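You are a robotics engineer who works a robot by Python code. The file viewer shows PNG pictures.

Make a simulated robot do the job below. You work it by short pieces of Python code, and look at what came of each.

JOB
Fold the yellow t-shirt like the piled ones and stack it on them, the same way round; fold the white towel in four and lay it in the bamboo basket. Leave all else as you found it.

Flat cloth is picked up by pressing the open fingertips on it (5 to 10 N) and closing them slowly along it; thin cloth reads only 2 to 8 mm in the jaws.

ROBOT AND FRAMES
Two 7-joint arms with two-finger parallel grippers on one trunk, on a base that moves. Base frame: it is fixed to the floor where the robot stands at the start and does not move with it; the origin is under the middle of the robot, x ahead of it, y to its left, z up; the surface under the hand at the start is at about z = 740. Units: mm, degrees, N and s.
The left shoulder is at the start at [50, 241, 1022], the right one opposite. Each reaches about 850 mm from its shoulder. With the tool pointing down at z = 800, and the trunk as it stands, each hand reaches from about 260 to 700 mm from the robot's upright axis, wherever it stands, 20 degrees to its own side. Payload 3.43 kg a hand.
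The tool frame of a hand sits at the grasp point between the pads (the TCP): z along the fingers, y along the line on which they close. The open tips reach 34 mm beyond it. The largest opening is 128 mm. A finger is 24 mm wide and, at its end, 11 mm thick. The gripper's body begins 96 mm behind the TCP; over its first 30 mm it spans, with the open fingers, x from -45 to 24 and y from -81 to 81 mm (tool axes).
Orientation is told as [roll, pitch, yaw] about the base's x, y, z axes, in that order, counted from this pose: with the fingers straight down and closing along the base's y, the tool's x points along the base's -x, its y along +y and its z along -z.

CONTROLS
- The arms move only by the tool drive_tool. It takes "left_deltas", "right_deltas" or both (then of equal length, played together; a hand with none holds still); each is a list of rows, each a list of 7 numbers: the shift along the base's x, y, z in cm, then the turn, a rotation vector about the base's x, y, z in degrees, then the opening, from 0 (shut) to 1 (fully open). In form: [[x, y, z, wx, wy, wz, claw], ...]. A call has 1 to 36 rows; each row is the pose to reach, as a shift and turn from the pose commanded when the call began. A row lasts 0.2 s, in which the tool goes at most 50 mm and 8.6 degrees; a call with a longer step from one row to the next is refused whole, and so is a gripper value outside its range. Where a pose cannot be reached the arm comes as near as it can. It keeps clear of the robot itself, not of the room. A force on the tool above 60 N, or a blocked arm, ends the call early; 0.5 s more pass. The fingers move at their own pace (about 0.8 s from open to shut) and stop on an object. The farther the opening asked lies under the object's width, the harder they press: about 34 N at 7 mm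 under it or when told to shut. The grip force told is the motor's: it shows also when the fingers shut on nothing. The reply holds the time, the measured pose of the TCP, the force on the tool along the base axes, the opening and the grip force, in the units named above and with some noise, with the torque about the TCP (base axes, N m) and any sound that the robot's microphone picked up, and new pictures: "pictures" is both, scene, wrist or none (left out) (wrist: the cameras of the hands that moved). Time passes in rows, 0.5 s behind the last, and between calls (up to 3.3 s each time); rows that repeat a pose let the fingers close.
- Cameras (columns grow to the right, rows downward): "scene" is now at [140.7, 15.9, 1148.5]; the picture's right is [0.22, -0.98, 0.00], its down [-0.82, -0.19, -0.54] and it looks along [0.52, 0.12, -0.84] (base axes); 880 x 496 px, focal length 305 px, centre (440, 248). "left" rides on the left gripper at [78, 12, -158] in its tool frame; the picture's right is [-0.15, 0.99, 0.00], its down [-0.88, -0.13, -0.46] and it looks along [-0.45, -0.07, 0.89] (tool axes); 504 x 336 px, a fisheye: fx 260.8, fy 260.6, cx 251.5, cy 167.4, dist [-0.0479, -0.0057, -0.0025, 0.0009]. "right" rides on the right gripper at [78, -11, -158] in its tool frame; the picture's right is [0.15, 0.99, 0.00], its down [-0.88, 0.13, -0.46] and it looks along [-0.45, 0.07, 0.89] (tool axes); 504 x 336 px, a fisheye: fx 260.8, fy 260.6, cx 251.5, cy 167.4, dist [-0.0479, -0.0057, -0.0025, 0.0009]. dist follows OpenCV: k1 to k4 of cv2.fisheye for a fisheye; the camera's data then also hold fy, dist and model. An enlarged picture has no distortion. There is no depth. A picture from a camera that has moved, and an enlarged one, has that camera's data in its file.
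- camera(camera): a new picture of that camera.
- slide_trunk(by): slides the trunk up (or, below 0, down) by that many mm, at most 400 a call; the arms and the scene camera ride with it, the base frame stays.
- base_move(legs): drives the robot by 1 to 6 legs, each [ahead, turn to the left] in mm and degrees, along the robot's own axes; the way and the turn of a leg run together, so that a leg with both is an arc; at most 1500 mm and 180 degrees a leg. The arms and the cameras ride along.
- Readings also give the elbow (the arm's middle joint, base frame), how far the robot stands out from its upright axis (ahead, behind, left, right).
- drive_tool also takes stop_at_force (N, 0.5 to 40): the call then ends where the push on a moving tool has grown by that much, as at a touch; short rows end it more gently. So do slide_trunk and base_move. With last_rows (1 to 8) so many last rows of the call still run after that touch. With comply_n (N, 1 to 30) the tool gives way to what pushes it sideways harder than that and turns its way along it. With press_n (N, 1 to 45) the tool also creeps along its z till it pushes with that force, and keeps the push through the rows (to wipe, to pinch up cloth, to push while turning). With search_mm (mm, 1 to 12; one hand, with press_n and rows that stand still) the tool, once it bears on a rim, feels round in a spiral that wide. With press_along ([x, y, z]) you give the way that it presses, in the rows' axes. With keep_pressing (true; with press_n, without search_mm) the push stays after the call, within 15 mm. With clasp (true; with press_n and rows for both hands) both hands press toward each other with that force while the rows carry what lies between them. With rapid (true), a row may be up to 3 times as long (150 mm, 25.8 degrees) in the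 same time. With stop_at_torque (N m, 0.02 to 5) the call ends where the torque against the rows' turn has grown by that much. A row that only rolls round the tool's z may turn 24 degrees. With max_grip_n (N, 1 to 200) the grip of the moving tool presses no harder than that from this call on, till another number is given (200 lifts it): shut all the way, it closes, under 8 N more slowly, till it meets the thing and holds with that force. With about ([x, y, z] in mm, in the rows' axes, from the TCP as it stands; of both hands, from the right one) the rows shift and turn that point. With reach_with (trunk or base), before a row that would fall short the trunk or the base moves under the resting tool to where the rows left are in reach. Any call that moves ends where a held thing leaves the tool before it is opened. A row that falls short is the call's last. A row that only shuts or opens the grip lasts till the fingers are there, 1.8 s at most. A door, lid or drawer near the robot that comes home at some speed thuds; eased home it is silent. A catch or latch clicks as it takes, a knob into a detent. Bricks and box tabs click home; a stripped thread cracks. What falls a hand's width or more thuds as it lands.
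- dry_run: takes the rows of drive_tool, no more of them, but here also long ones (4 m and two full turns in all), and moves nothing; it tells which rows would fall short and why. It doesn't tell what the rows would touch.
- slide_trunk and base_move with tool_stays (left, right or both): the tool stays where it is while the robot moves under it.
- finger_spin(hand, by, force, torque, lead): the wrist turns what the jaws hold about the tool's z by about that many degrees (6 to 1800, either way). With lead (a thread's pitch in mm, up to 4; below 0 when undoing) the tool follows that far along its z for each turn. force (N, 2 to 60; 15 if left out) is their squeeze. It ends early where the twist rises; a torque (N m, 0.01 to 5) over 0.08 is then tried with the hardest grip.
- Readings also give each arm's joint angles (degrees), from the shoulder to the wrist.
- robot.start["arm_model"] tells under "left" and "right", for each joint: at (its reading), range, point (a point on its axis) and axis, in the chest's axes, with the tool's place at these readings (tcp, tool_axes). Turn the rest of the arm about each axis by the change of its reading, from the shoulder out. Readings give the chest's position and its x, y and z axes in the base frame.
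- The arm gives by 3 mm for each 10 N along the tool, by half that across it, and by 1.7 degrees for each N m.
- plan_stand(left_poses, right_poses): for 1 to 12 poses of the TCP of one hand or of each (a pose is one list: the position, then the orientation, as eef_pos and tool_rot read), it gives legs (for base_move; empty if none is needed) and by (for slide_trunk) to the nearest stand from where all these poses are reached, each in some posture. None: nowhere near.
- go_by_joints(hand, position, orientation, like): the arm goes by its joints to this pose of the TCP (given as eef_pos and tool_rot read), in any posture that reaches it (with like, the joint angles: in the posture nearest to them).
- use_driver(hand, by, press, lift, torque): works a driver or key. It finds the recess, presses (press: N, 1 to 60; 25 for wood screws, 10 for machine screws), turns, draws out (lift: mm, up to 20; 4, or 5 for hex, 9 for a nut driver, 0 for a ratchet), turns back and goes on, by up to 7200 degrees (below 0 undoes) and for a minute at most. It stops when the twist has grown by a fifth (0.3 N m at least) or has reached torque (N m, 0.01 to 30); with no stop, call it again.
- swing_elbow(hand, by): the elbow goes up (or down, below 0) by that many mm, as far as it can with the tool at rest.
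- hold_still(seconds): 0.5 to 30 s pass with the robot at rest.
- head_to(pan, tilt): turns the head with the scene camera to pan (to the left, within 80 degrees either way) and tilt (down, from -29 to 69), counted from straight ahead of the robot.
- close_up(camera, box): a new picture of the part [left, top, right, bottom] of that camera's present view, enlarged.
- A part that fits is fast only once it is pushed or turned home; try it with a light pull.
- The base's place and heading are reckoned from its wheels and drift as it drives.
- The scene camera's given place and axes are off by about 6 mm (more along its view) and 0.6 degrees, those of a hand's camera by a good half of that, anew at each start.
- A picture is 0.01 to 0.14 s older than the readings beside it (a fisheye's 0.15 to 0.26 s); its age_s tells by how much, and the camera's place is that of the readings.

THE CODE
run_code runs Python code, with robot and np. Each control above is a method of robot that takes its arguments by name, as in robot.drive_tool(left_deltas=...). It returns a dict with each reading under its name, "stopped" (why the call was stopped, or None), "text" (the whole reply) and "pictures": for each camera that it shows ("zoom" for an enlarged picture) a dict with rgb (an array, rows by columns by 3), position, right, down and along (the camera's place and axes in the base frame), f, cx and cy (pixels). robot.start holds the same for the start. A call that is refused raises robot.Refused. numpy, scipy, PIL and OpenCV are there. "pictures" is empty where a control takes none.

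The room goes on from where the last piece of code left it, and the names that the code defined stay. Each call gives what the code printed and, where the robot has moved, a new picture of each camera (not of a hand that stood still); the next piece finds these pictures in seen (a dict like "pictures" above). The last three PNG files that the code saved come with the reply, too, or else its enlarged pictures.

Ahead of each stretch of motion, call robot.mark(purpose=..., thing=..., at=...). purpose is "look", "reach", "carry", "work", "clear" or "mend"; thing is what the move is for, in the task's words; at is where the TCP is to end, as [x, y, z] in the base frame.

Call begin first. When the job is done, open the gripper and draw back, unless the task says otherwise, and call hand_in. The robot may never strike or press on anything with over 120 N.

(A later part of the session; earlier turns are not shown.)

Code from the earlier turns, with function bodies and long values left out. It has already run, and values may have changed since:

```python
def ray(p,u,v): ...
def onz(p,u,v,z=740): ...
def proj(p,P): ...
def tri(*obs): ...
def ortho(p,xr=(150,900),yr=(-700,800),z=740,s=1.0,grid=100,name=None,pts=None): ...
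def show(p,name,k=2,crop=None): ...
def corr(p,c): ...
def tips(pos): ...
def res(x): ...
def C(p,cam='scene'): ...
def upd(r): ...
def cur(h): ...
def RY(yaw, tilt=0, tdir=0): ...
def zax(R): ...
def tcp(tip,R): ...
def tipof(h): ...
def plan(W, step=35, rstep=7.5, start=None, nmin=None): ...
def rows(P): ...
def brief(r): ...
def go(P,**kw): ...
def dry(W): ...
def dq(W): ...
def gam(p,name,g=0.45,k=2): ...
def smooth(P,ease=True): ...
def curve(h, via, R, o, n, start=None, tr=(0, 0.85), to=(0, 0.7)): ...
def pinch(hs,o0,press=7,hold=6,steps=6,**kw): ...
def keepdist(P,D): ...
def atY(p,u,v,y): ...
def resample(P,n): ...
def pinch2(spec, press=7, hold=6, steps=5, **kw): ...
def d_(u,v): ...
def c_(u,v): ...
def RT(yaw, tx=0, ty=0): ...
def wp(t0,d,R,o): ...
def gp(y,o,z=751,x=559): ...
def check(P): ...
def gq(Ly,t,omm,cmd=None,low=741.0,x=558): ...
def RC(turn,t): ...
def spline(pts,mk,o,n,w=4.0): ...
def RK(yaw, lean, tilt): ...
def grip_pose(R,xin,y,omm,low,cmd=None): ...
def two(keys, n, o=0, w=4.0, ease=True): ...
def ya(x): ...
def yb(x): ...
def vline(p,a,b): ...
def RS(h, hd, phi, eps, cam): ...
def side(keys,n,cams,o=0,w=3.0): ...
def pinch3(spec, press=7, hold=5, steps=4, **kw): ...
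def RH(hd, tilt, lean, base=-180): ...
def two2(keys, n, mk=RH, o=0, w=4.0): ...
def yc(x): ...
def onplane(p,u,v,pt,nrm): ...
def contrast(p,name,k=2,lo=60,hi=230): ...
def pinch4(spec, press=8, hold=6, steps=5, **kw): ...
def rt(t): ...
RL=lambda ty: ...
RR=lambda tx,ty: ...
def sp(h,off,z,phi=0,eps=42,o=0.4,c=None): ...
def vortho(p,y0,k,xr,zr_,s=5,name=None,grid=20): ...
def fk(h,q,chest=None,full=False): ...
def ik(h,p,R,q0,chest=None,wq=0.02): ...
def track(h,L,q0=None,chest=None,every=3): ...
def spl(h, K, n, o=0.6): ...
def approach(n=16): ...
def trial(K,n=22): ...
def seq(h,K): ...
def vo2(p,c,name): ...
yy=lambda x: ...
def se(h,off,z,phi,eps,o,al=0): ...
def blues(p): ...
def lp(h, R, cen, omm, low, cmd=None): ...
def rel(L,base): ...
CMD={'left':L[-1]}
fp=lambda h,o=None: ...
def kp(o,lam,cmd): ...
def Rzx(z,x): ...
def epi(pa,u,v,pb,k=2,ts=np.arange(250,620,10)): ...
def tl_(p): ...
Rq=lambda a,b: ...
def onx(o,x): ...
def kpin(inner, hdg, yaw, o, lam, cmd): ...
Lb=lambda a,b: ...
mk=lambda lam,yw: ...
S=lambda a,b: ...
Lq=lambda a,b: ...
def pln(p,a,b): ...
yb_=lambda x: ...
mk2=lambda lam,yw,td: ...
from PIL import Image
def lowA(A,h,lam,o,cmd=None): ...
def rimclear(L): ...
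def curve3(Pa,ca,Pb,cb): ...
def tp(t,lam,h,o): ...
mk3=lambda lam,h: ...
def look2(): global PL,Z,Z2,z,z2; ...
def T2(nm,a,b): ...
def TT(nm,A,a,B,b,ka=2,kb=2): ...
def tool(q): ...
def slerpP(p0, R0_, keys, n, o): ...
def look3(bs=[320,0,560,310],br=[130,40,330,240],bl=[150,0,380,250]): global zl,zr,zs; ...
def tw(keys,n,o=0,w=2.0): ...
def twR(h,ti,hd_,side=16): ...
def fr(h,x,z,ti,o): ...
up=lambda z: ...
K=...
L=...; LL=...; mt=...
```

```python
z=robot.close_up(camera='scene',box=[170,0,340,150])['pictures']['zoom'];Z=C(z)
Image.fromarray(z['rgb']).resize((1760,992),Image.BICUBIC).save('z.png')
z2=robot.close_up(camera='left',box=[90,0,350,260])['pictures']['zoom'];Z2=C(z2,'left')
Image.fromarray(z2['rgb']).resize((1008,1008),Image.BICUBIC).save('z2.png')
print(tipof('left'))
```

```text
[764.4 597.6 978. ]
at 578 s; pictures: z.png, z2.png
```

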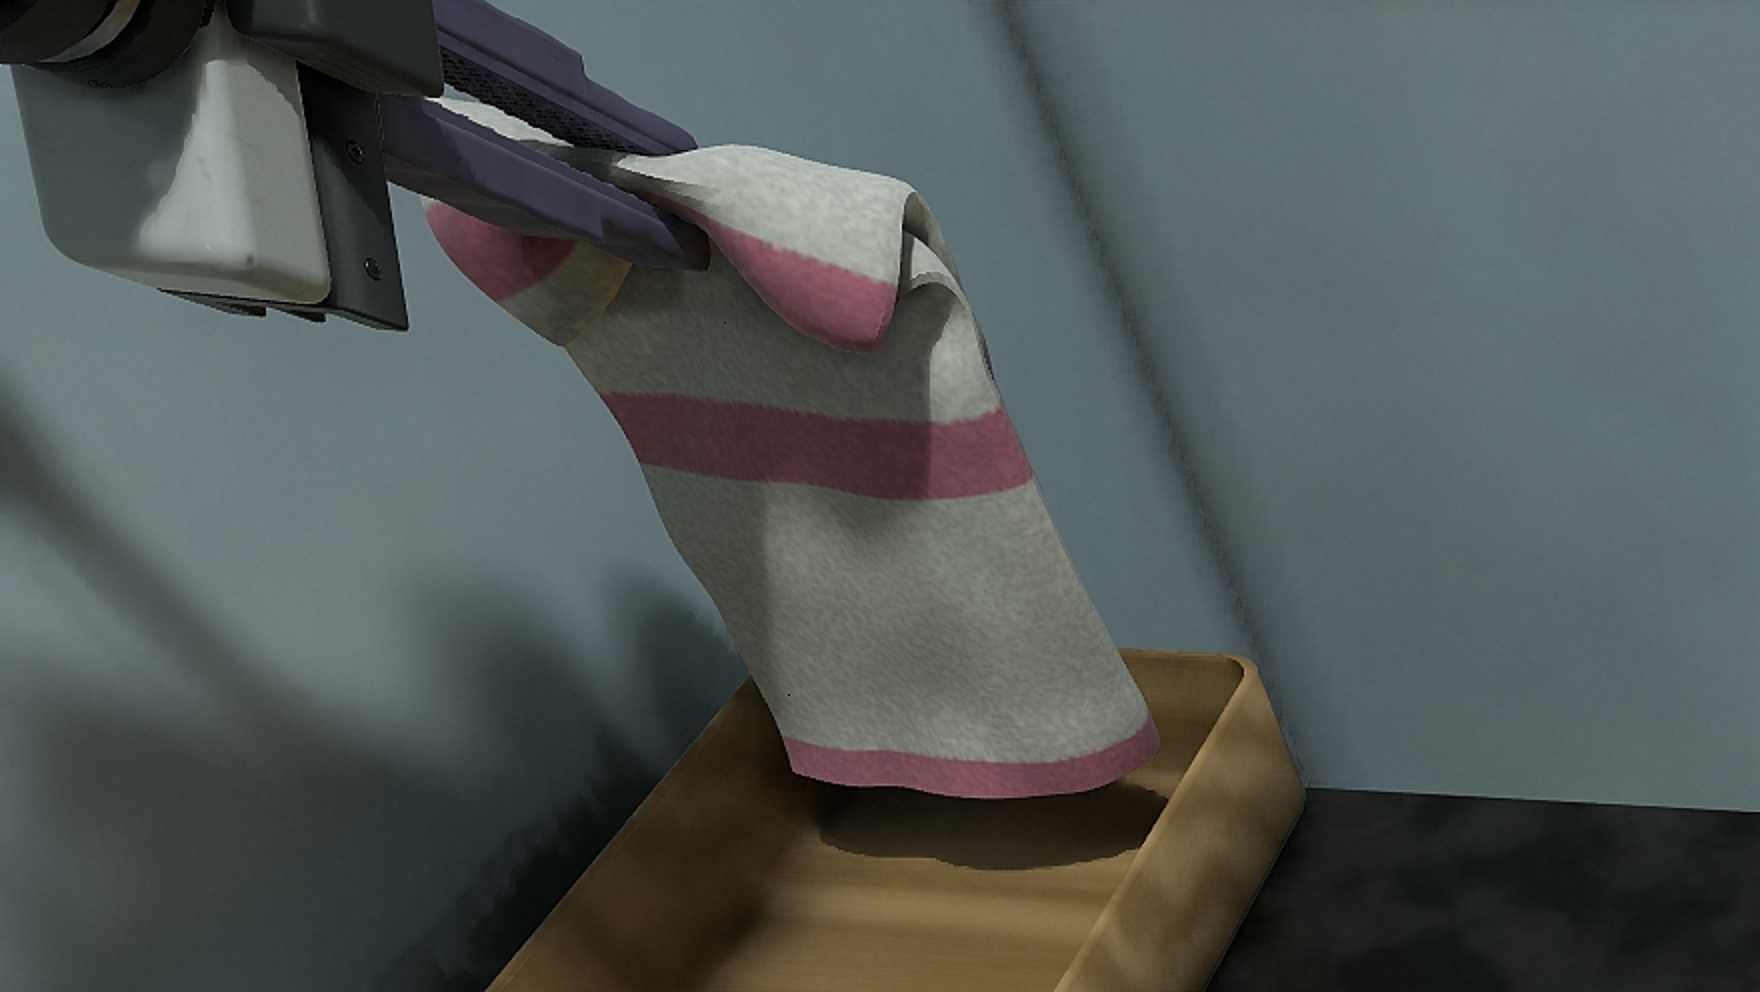

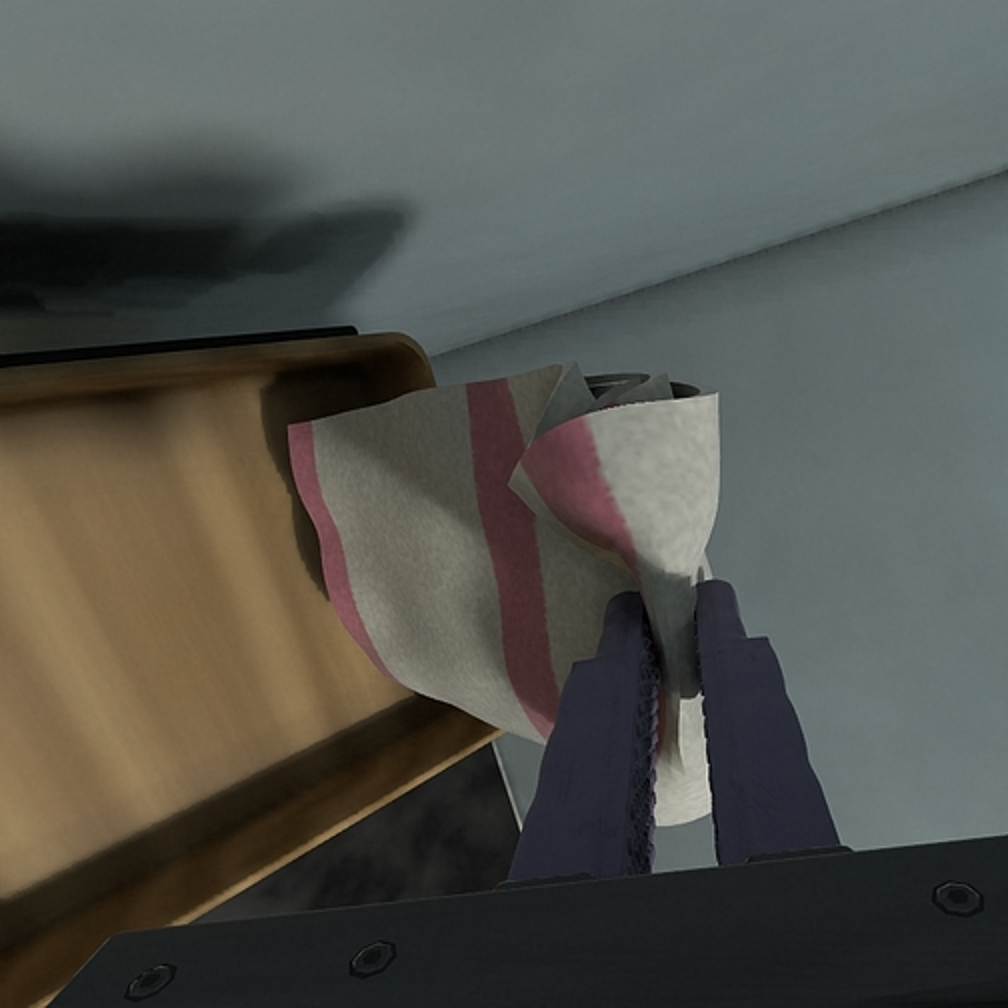

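```python
T2('bottom left',(793,771),(289,427));T2('end stripe left top',(783,737),(312,422));T2('stripe left low',(640,463),(467,383));T2('stripe left up',(600,394),(507,379))
T2('F2 left corner',(425,215),(510,487))
for q,e,b in curve3(Z2,[(u/2,v/2) for u,v in[(292,470),(312,520),(322,570),(340,620),(365,655),(390,680)]],Z,[(u/2,v/2) for u,v in[(793,771),(850,787),(910,787),(980,798),(1060,795),(1120,778),(1158,750)]]): print(q,e,b*2)
for uv in[(1160,745),(865,352),(908,185)]:
    o,d=ray(Z,uv[0]/2,uv[1]/2);print(uv,[(o+d*(y-o[1])/d[1]).round() for y in(520,530,545)])
```

```text
bottom left (array([758.7, 673.3, 781.6]), [1.4, 1.4])
end stripe left top (array([763.7, 673.7, 792.5]), [1.5, 1.5])
stripe left low (array([775.1, 674.9, 887.7]), [1.5, 1.5])
stripe left up (array([773.9, 672.8, 910.8]), [1.4, 1.4])
F2 left corner (array([717.4, 640. , 982.8]), [5.0, 5.0])
[758.2 655.5 777. ] 0.0 [844. 786.]
[760.4 633.6 777.6] 0.0 [896. 788.]
[757.1 611.7 780.7] 0.0 [940. 792.]
[759.  587.7 780.1] 0.0 [1000.  798.]
[766.8 568.  778.4] 0.1 [1060.  796.]
[774.9 552.5 780.2] 0.1 [1104.  782.]
(1160, 745) [array([774., 520., 800.]), array([786., 530., 791.]), array([804., 545., 778.])]
(865, 352) [array([728., 520., 956.]), array([739., 530., 950.]), array([755., 545., 941.])]
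(908, 185) [array([775., 520., 980.]), array([787., 530., 974.]), array([805., 545., 967.])]
at 578 s; pictures: none, as the robot has not moved
```

```python
K=[((765,598,978),52,-85,10),((782,596,953),55,-85,8),((773,595,933),54,-85,7),((750,594,906),50,-85,6),((717,592,873),43,-85,5),((680,589.5,836),33,-85,5),((646,587,805),24,-85,5),((630,586,790),20,-85,5)]
L=spline(K,mk2,0,23,w=1.0)
print(rimclear(L))
if check({'left':L}):
    robot.mark(purpose='carry',thing='white towel',at=[625.,586.,790.])
    r=upd(robot.drive_tool(left_deltas=rel(L,CMD['left'])));brief(r);CMD['left']=L[-1]
    look2()
```

```text
[174. 166. 158. 149. 142. 135. 131. 128. 123. 116. 110. 104.  98.  94.  89.  86.  84.  80.  71.  62.  54.  48.  42.]
left 23 max step 12.3 max turn 2.6
every row is in reach
stopped: None t 583.0
left [618.1, 584.0, 821.6] [20.0, -0.2, -85.1] F [-2.9, 0.7, 4.1] open 11.8 grip 25.3 elbow [247.0, 517.0, 1089.0] q [82.0, 66.2, -91.1, 58.4, 93.0, -61.3, -93.4]
right [427.8, -322.3, 928.5] [-30.1, -6.2, 122.3] F [2.7, 1.0, 1.0] open 20.1 grip 0.0 elbow [77.0, -543.0, 1177.0] q [35.2, 105.6, -37.4, 131.6, -73.7, 50.8, 87.8]
left joints allow a turn about the tool's z of: [80.0, -260.0] | robot x, y, heading: [55.5, 0.5, 0.0] | chest position: [55.0, 0.1, 1108.8] | stops so far: 1
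at 583 s; pictures: scene, left, z2.png, z.png, o.png
```

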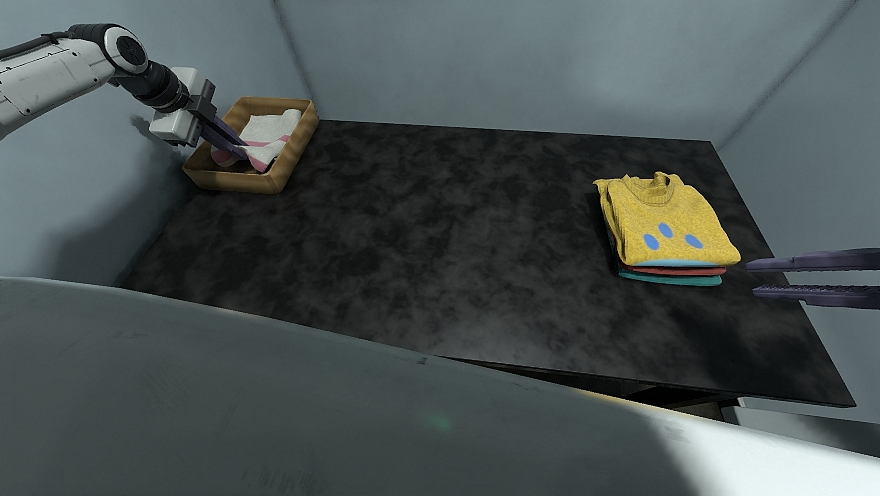

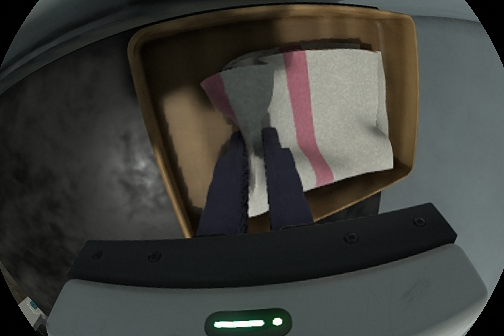

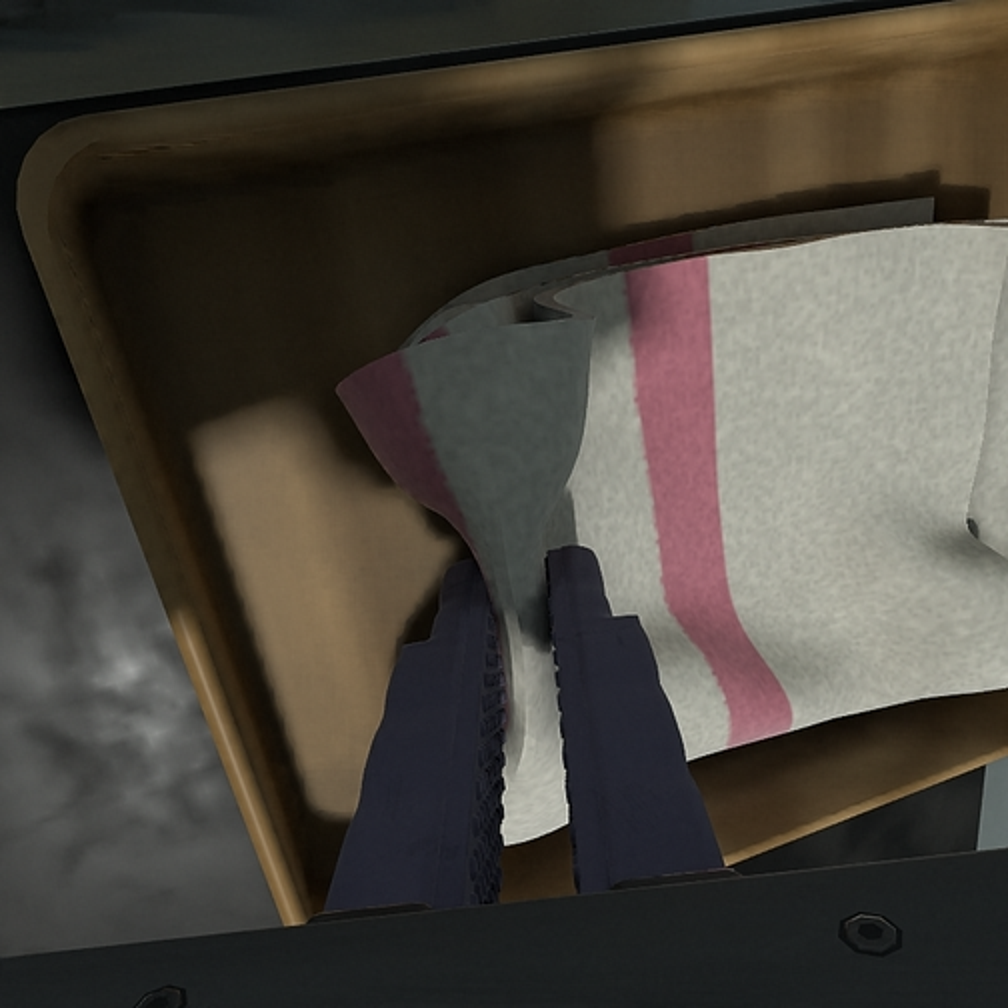

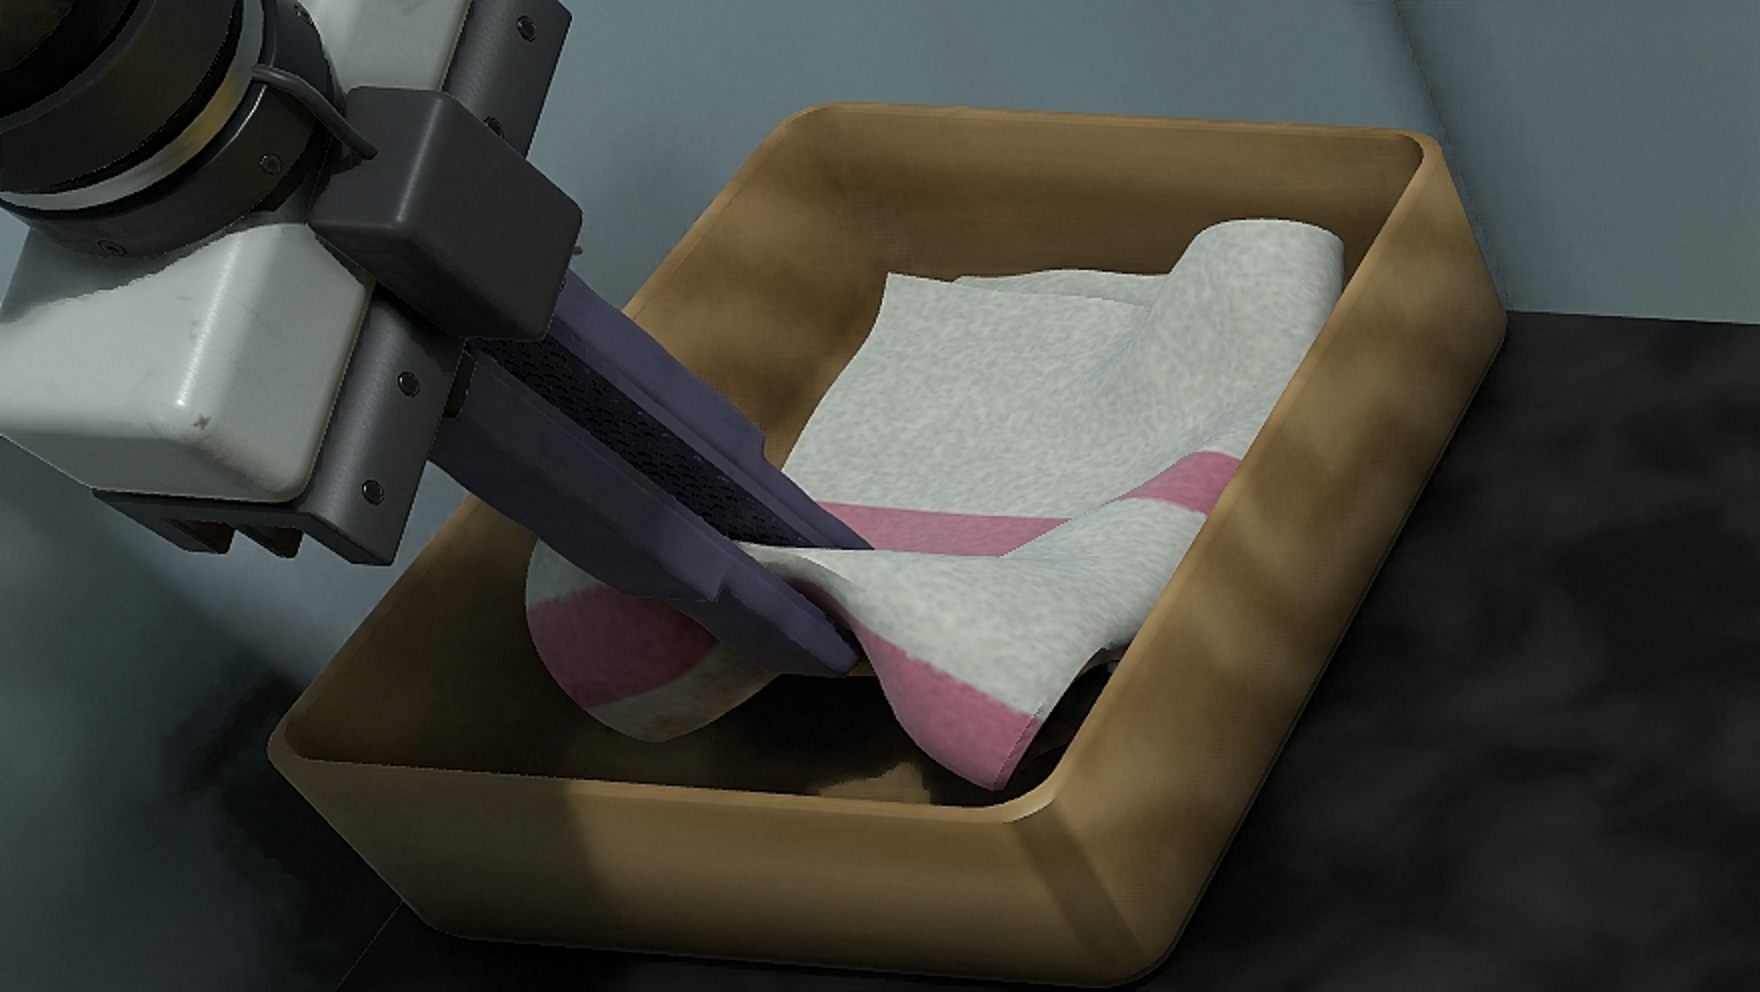

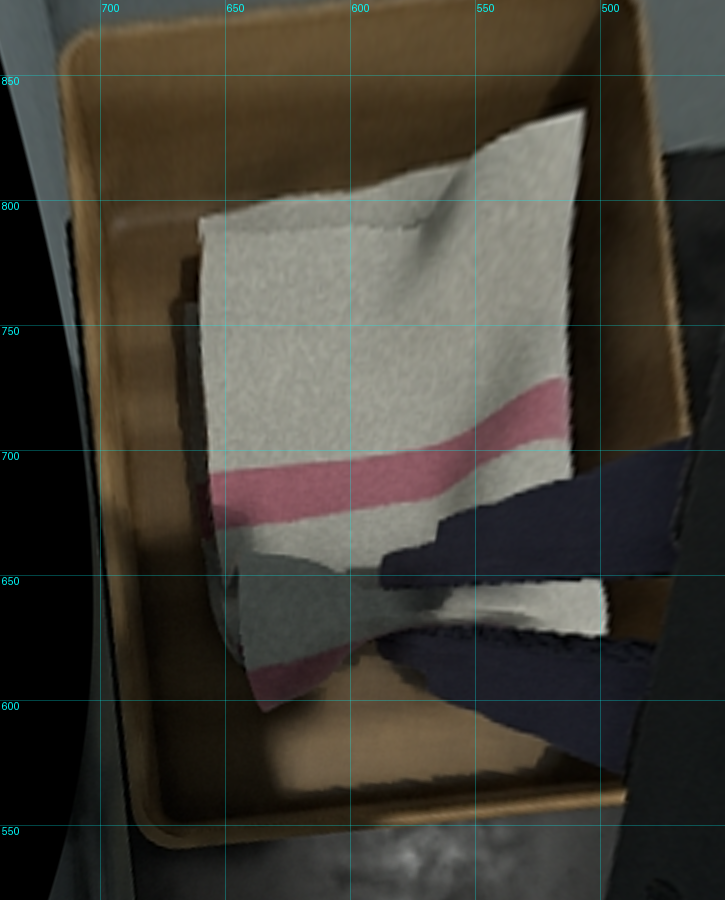

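```python
a=robot.close_up(camera='left',box=[320,25,410,90])['pictures']['zoom']
Image.fromarray((255*(a['rgb']/255.)**0.7).astype(np.uint8)).resize((1260,int(1260*a['rgb'].shape[0]/a['rgb'].shape[1])),Image.BICUBIC).save('a.png')
b=robot.close_up(camera='left',box=[200,30,320,110])['pictures']['zoom']
Image.fromarray((255*(b['rgb']/255.)**0.7).astype(np.uint8)).resize((1260,int(1260*b['rgb'].shape[0]/b['rgb'].shape[1])),Image.BICUBIC).save('b.png')
for nm,uv in[('L1 end',(935,197)),('L1 stripe far',(692,233)),('L1 stripe near',(610,250))]: print(nm,[onz(Z2,uv[0]/2,uv[1]/2,zz).round() for zz in(748,755)])
```

```text
L1 end [array([776., 667., 748.]), array([769., 666., 755.])]
L1 stripe far [array([697., 661., 748.]), array([693., 661., 755.])]
L1 stripe near [array([673., 659., 748.]), array([670., 659., 755.])]
at 583 s; pictures: a.png, b.png
```

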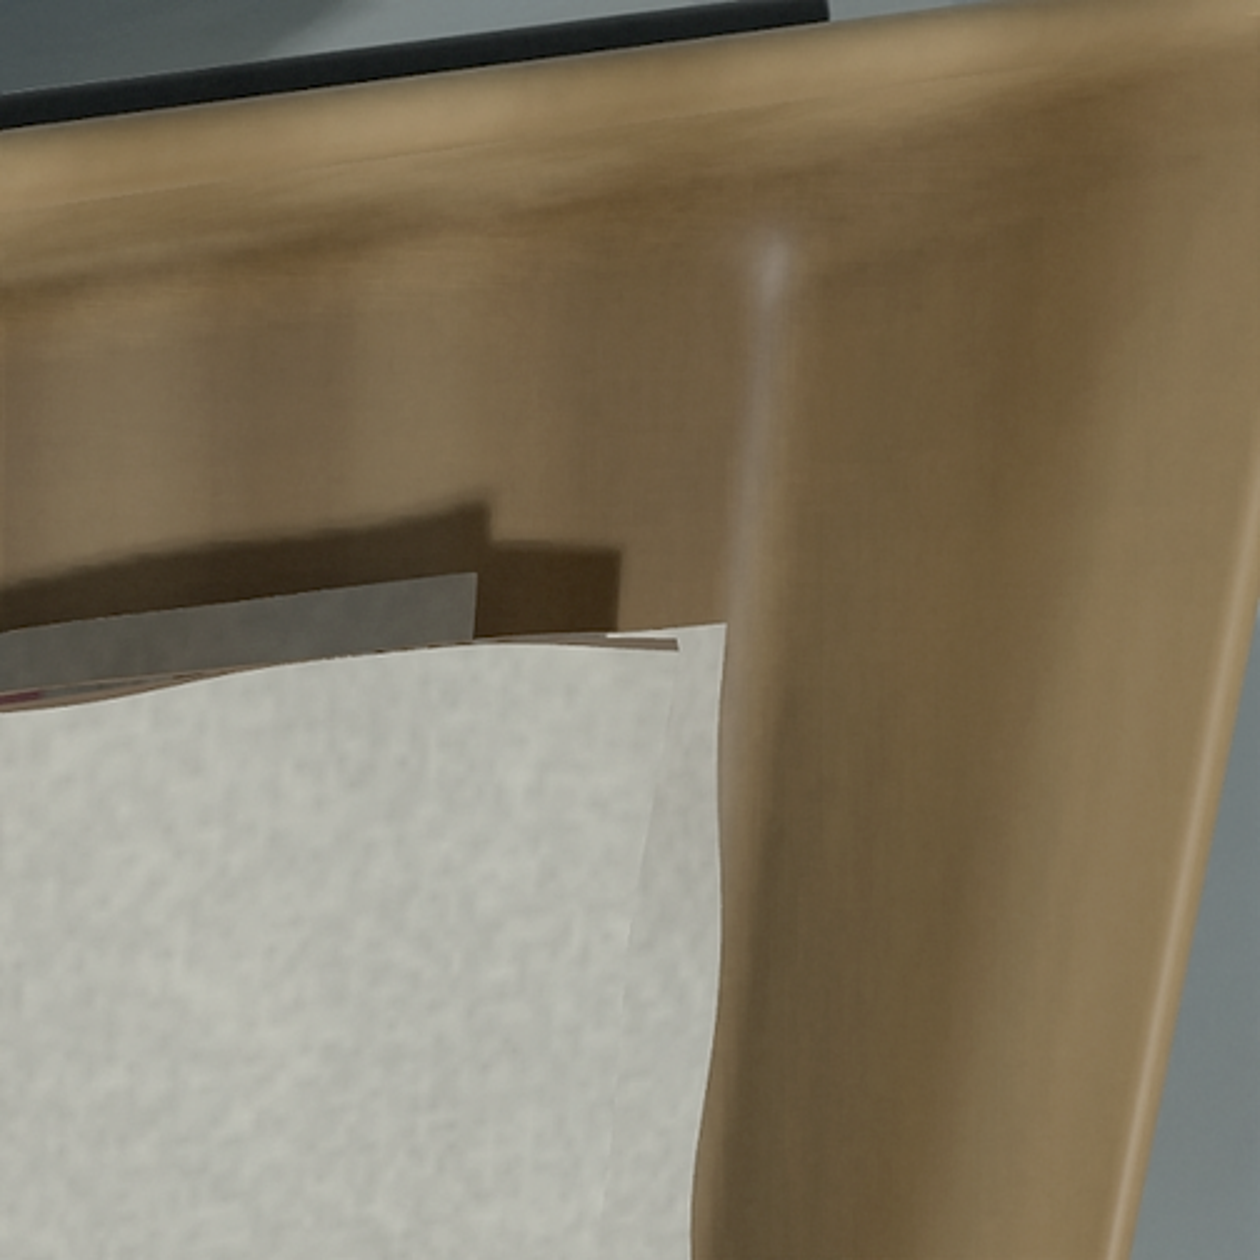

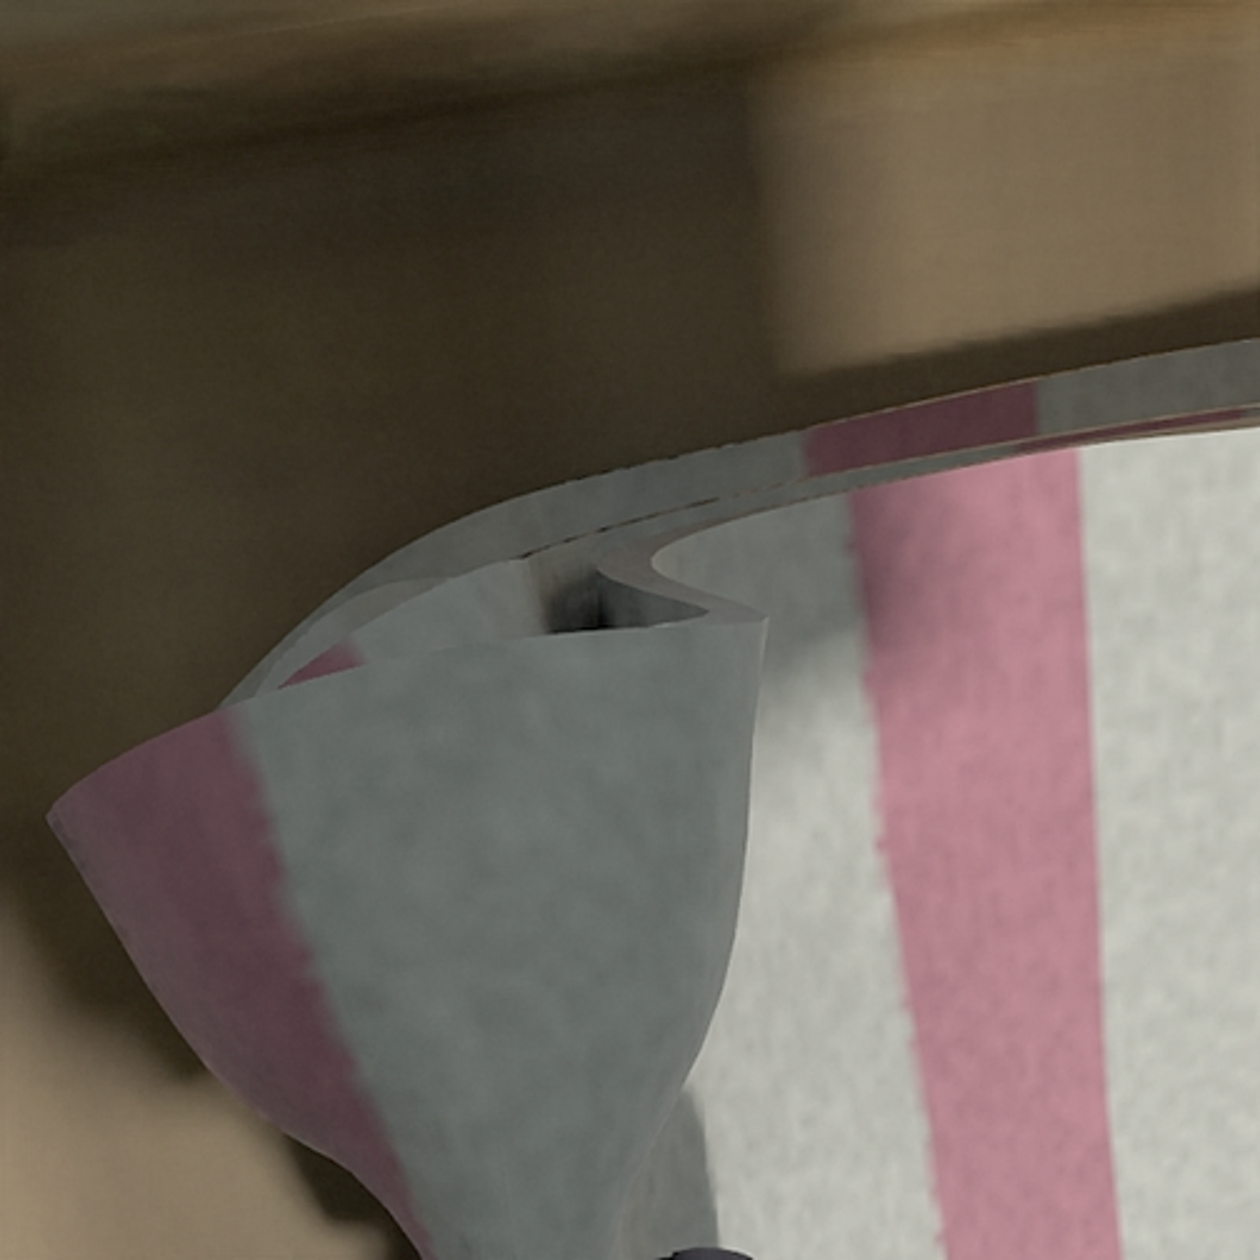

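```python
K=[((630,586,790),20,-85,5),((655,588,830),27,-85,5),((710,593,905),42,-85,6),((770,598,985),56,-85,8),((818,602,1012),68,-85,9),((850,605,1000),73,-85,10),((853,605,970),73,-85,10)]
L=spline(K,mk2,0,22,w=1.0)
if check({'left':L}):
    robot.mark(purpose='mend',thing='white towel',at=[float(v) for v in L[-1][0]])
    r=upd(robot.drive_tool(left_deltas=rel(L,CMD['left'])));brief(r);CMD['left']=L[-1]
    z=robot.close_up(camera='scene',box=[190,0,350,140])['pictures']['zoom'];Z=C(z)
    Image.fromarray(z['rgb']).resize((1760,992),Image.BICUBIC).save('z.png')
    z2=robot.close_up(camera='left',box=[60,0,320,260])['pictures']['zoom'];Z2=C(z2,'left')
    Image.fromarray(z2['rgb']).resize((1008,1008),Image.BICUBIC).save('z2.png')
```

```text
left 22 max step 19.1 max turn 4.3
every row is in reach
stopped: None t 588.0
left [820.7, 598.7, 979.6] [72.8, 4.8, -81.5] F [-3.9, 0.4, 2.3] open 11.2 grip 23.4 elbow [313.0, 468.0, 1066.0] q [77.0, 50.6, -73.5, 37.6, 94.8, -15.0, -110.5]
right [427.9, -322.3, 928.5] [-30.1, -6.2, 122.3] F [2.8, 1.0, 0.8] open 20.1 grip 0.1 elbow [77.0, -543.0, 1176.0] q [35.4, 105.6, -37.4, 131.6, -73.7, 50.9, 87.8]
left joints allow a turn about the tool's z of: [60.0, -320.0] | robot x, y, heading: [55.5, 0.5, 0.0] | chest position: [55.1, 0.1, 1108.2] | stops so far: 1
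at 589 s; pictures: scene, left, z.png, z2.png
```

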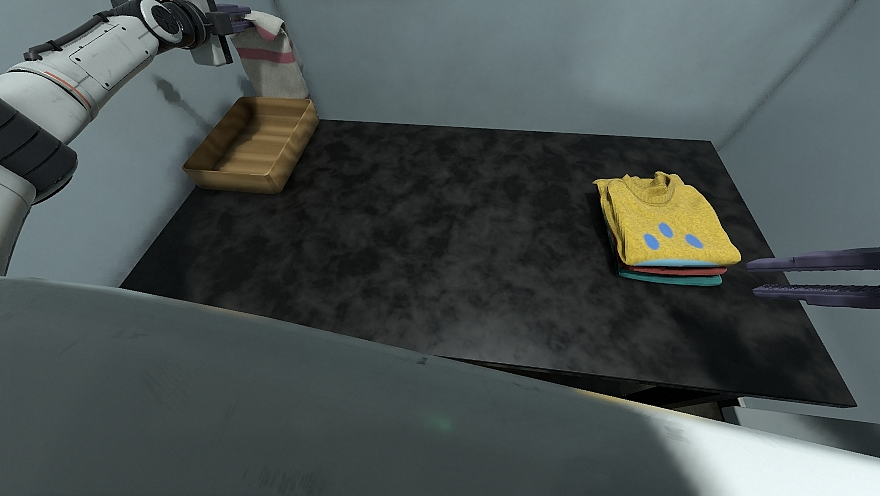

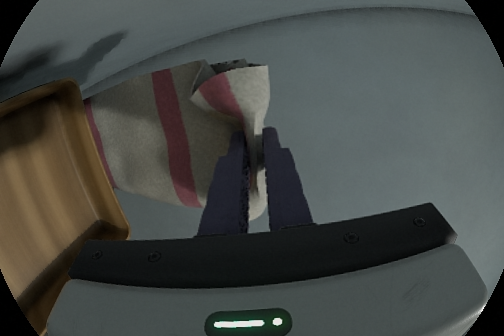

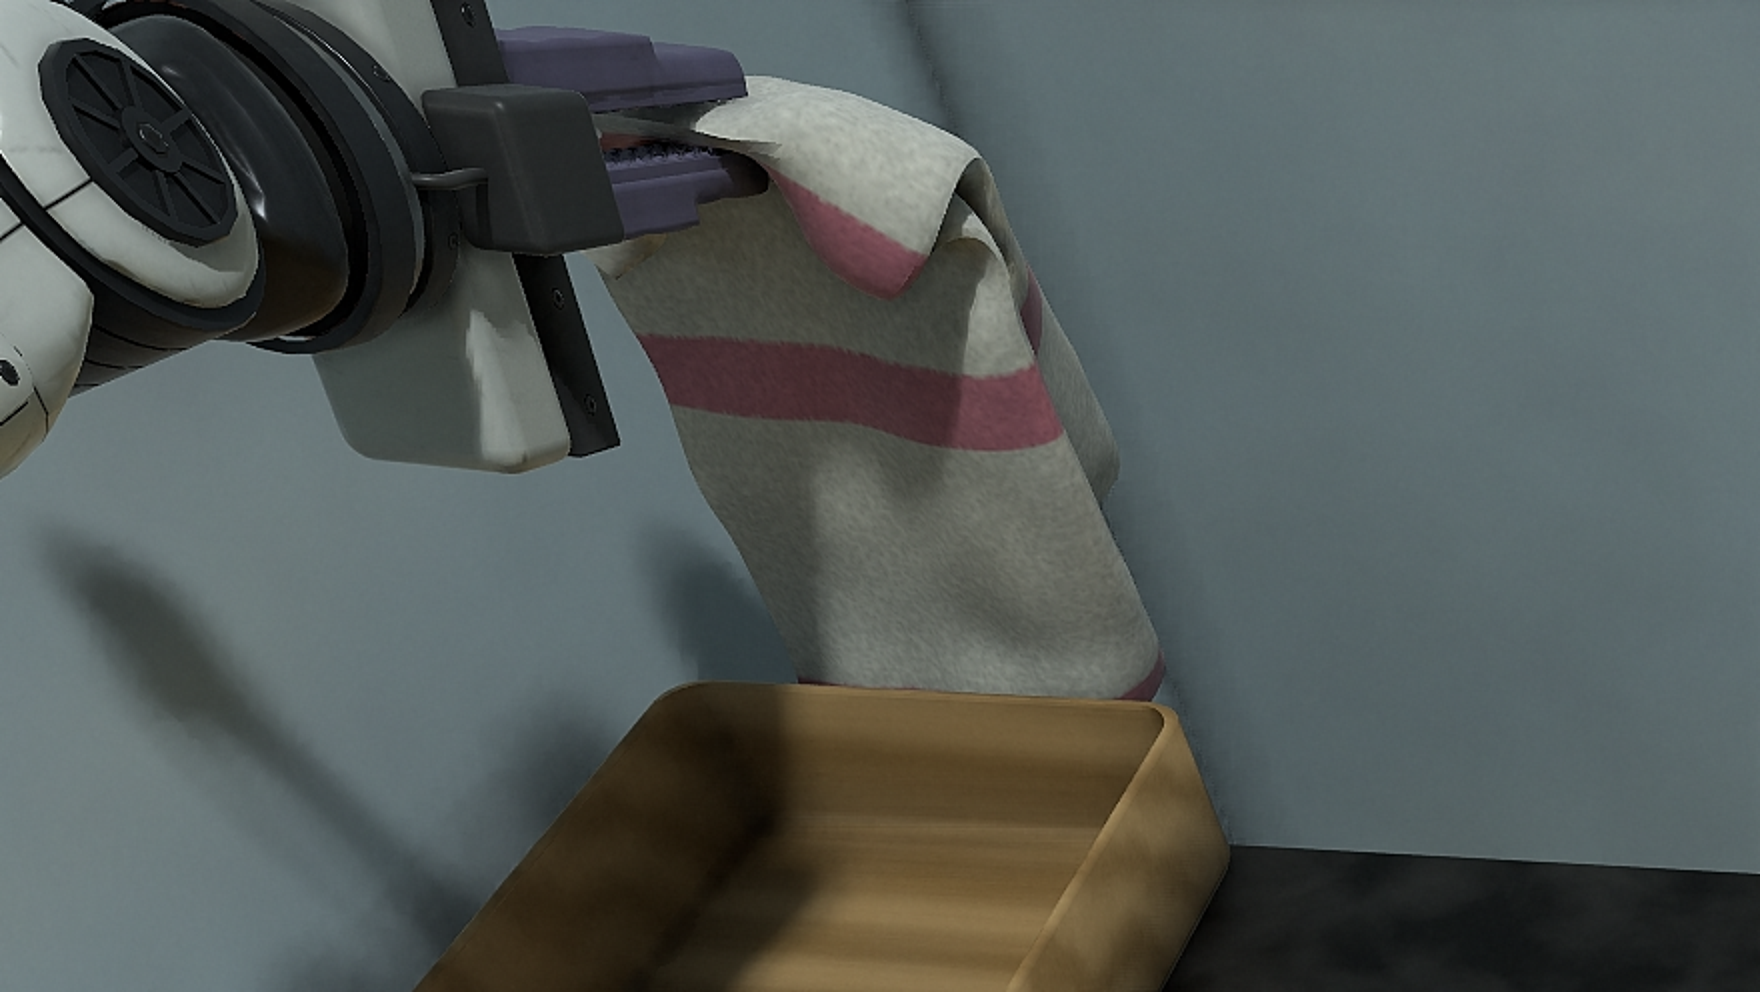

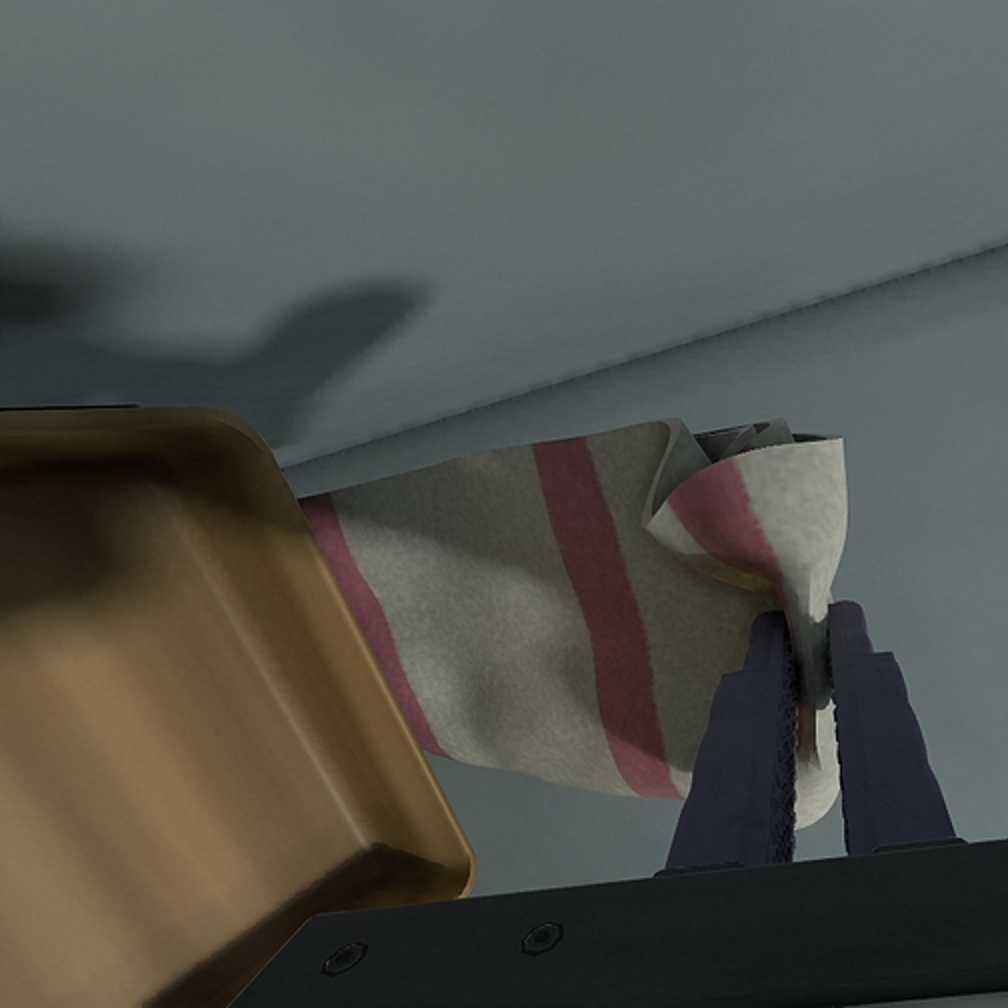

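```python
K=[((853,605,970),73,-85,10),((828,604,957),69,-85,9),((797,602,940),62,-85,8),((763,600,914),54,-85,7),((727,597,883),45,-85,6),((691,594,848),36,-85,5),((660,591,817),27,-85,5),((638,589,796),22,-85,5),((628,588,787),20,-85,5)]
L=spline(K,mk2,0,24,w=1.0)
print(rimclear(L))
if check({'left':L}):
    robot.mark(purpose='carry',thing='white towel',at=[625.,586.,790.])
    r=upd(robot.drive_tool(left_deltas=rel(L,CMD['left'])));brief(r);CMD['left']=L[-1]
    look2()
    a=robot.close_up(camera='left',box=[290,10,430,200])['pictures']['zoom']
    Image.fromarray((255*(a['rgb']/255.)**0.8).astype(np.uint8)).resize((1008,1008),Image.BICUBIC).save('z2.png')
```

```text
[134. 134. 134. 134. 135. 135. 131. 128. 125. 124. 121. 114. 108. 101.  95.  91.  87.  84.  81.  71.  61.  53.  46.  39.]
left 24 max step 13.3 max turn 2.8
every row is in reach
stopped: None t 596.0
left [616.2, 586.3, 818.8] [19.9, -0.2, -84.8] F [-2.4, 2.8, 0.5] open 10.8 grip 23.2 elbow [246.0, 518.0, 1087.0] q [82.5, 66.5, -92.0, 58.4, 93.5, -61.0, -93.4]
right [427.9, -322.4, 928.4] [-30.1, -6.2, 122.3] F [2.9, 1.0, 0.6] open 20.1 grip 0.1 elbow [76.0, -543.0, 1174.0] q [35.6, 105.6, -37.2, 131.5, -73.4, 51.2, 87.8]
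left joints allow a turn about the tool's z of: [70.0, -260.0] | robot x, y, heading: [55.5, 0.5, 0.0] | chest position: [55.1, -0.0, 1106.5] | stops so far: 1
at 596 s; pictures: scene, left, z.png, o.png, z2.png
```

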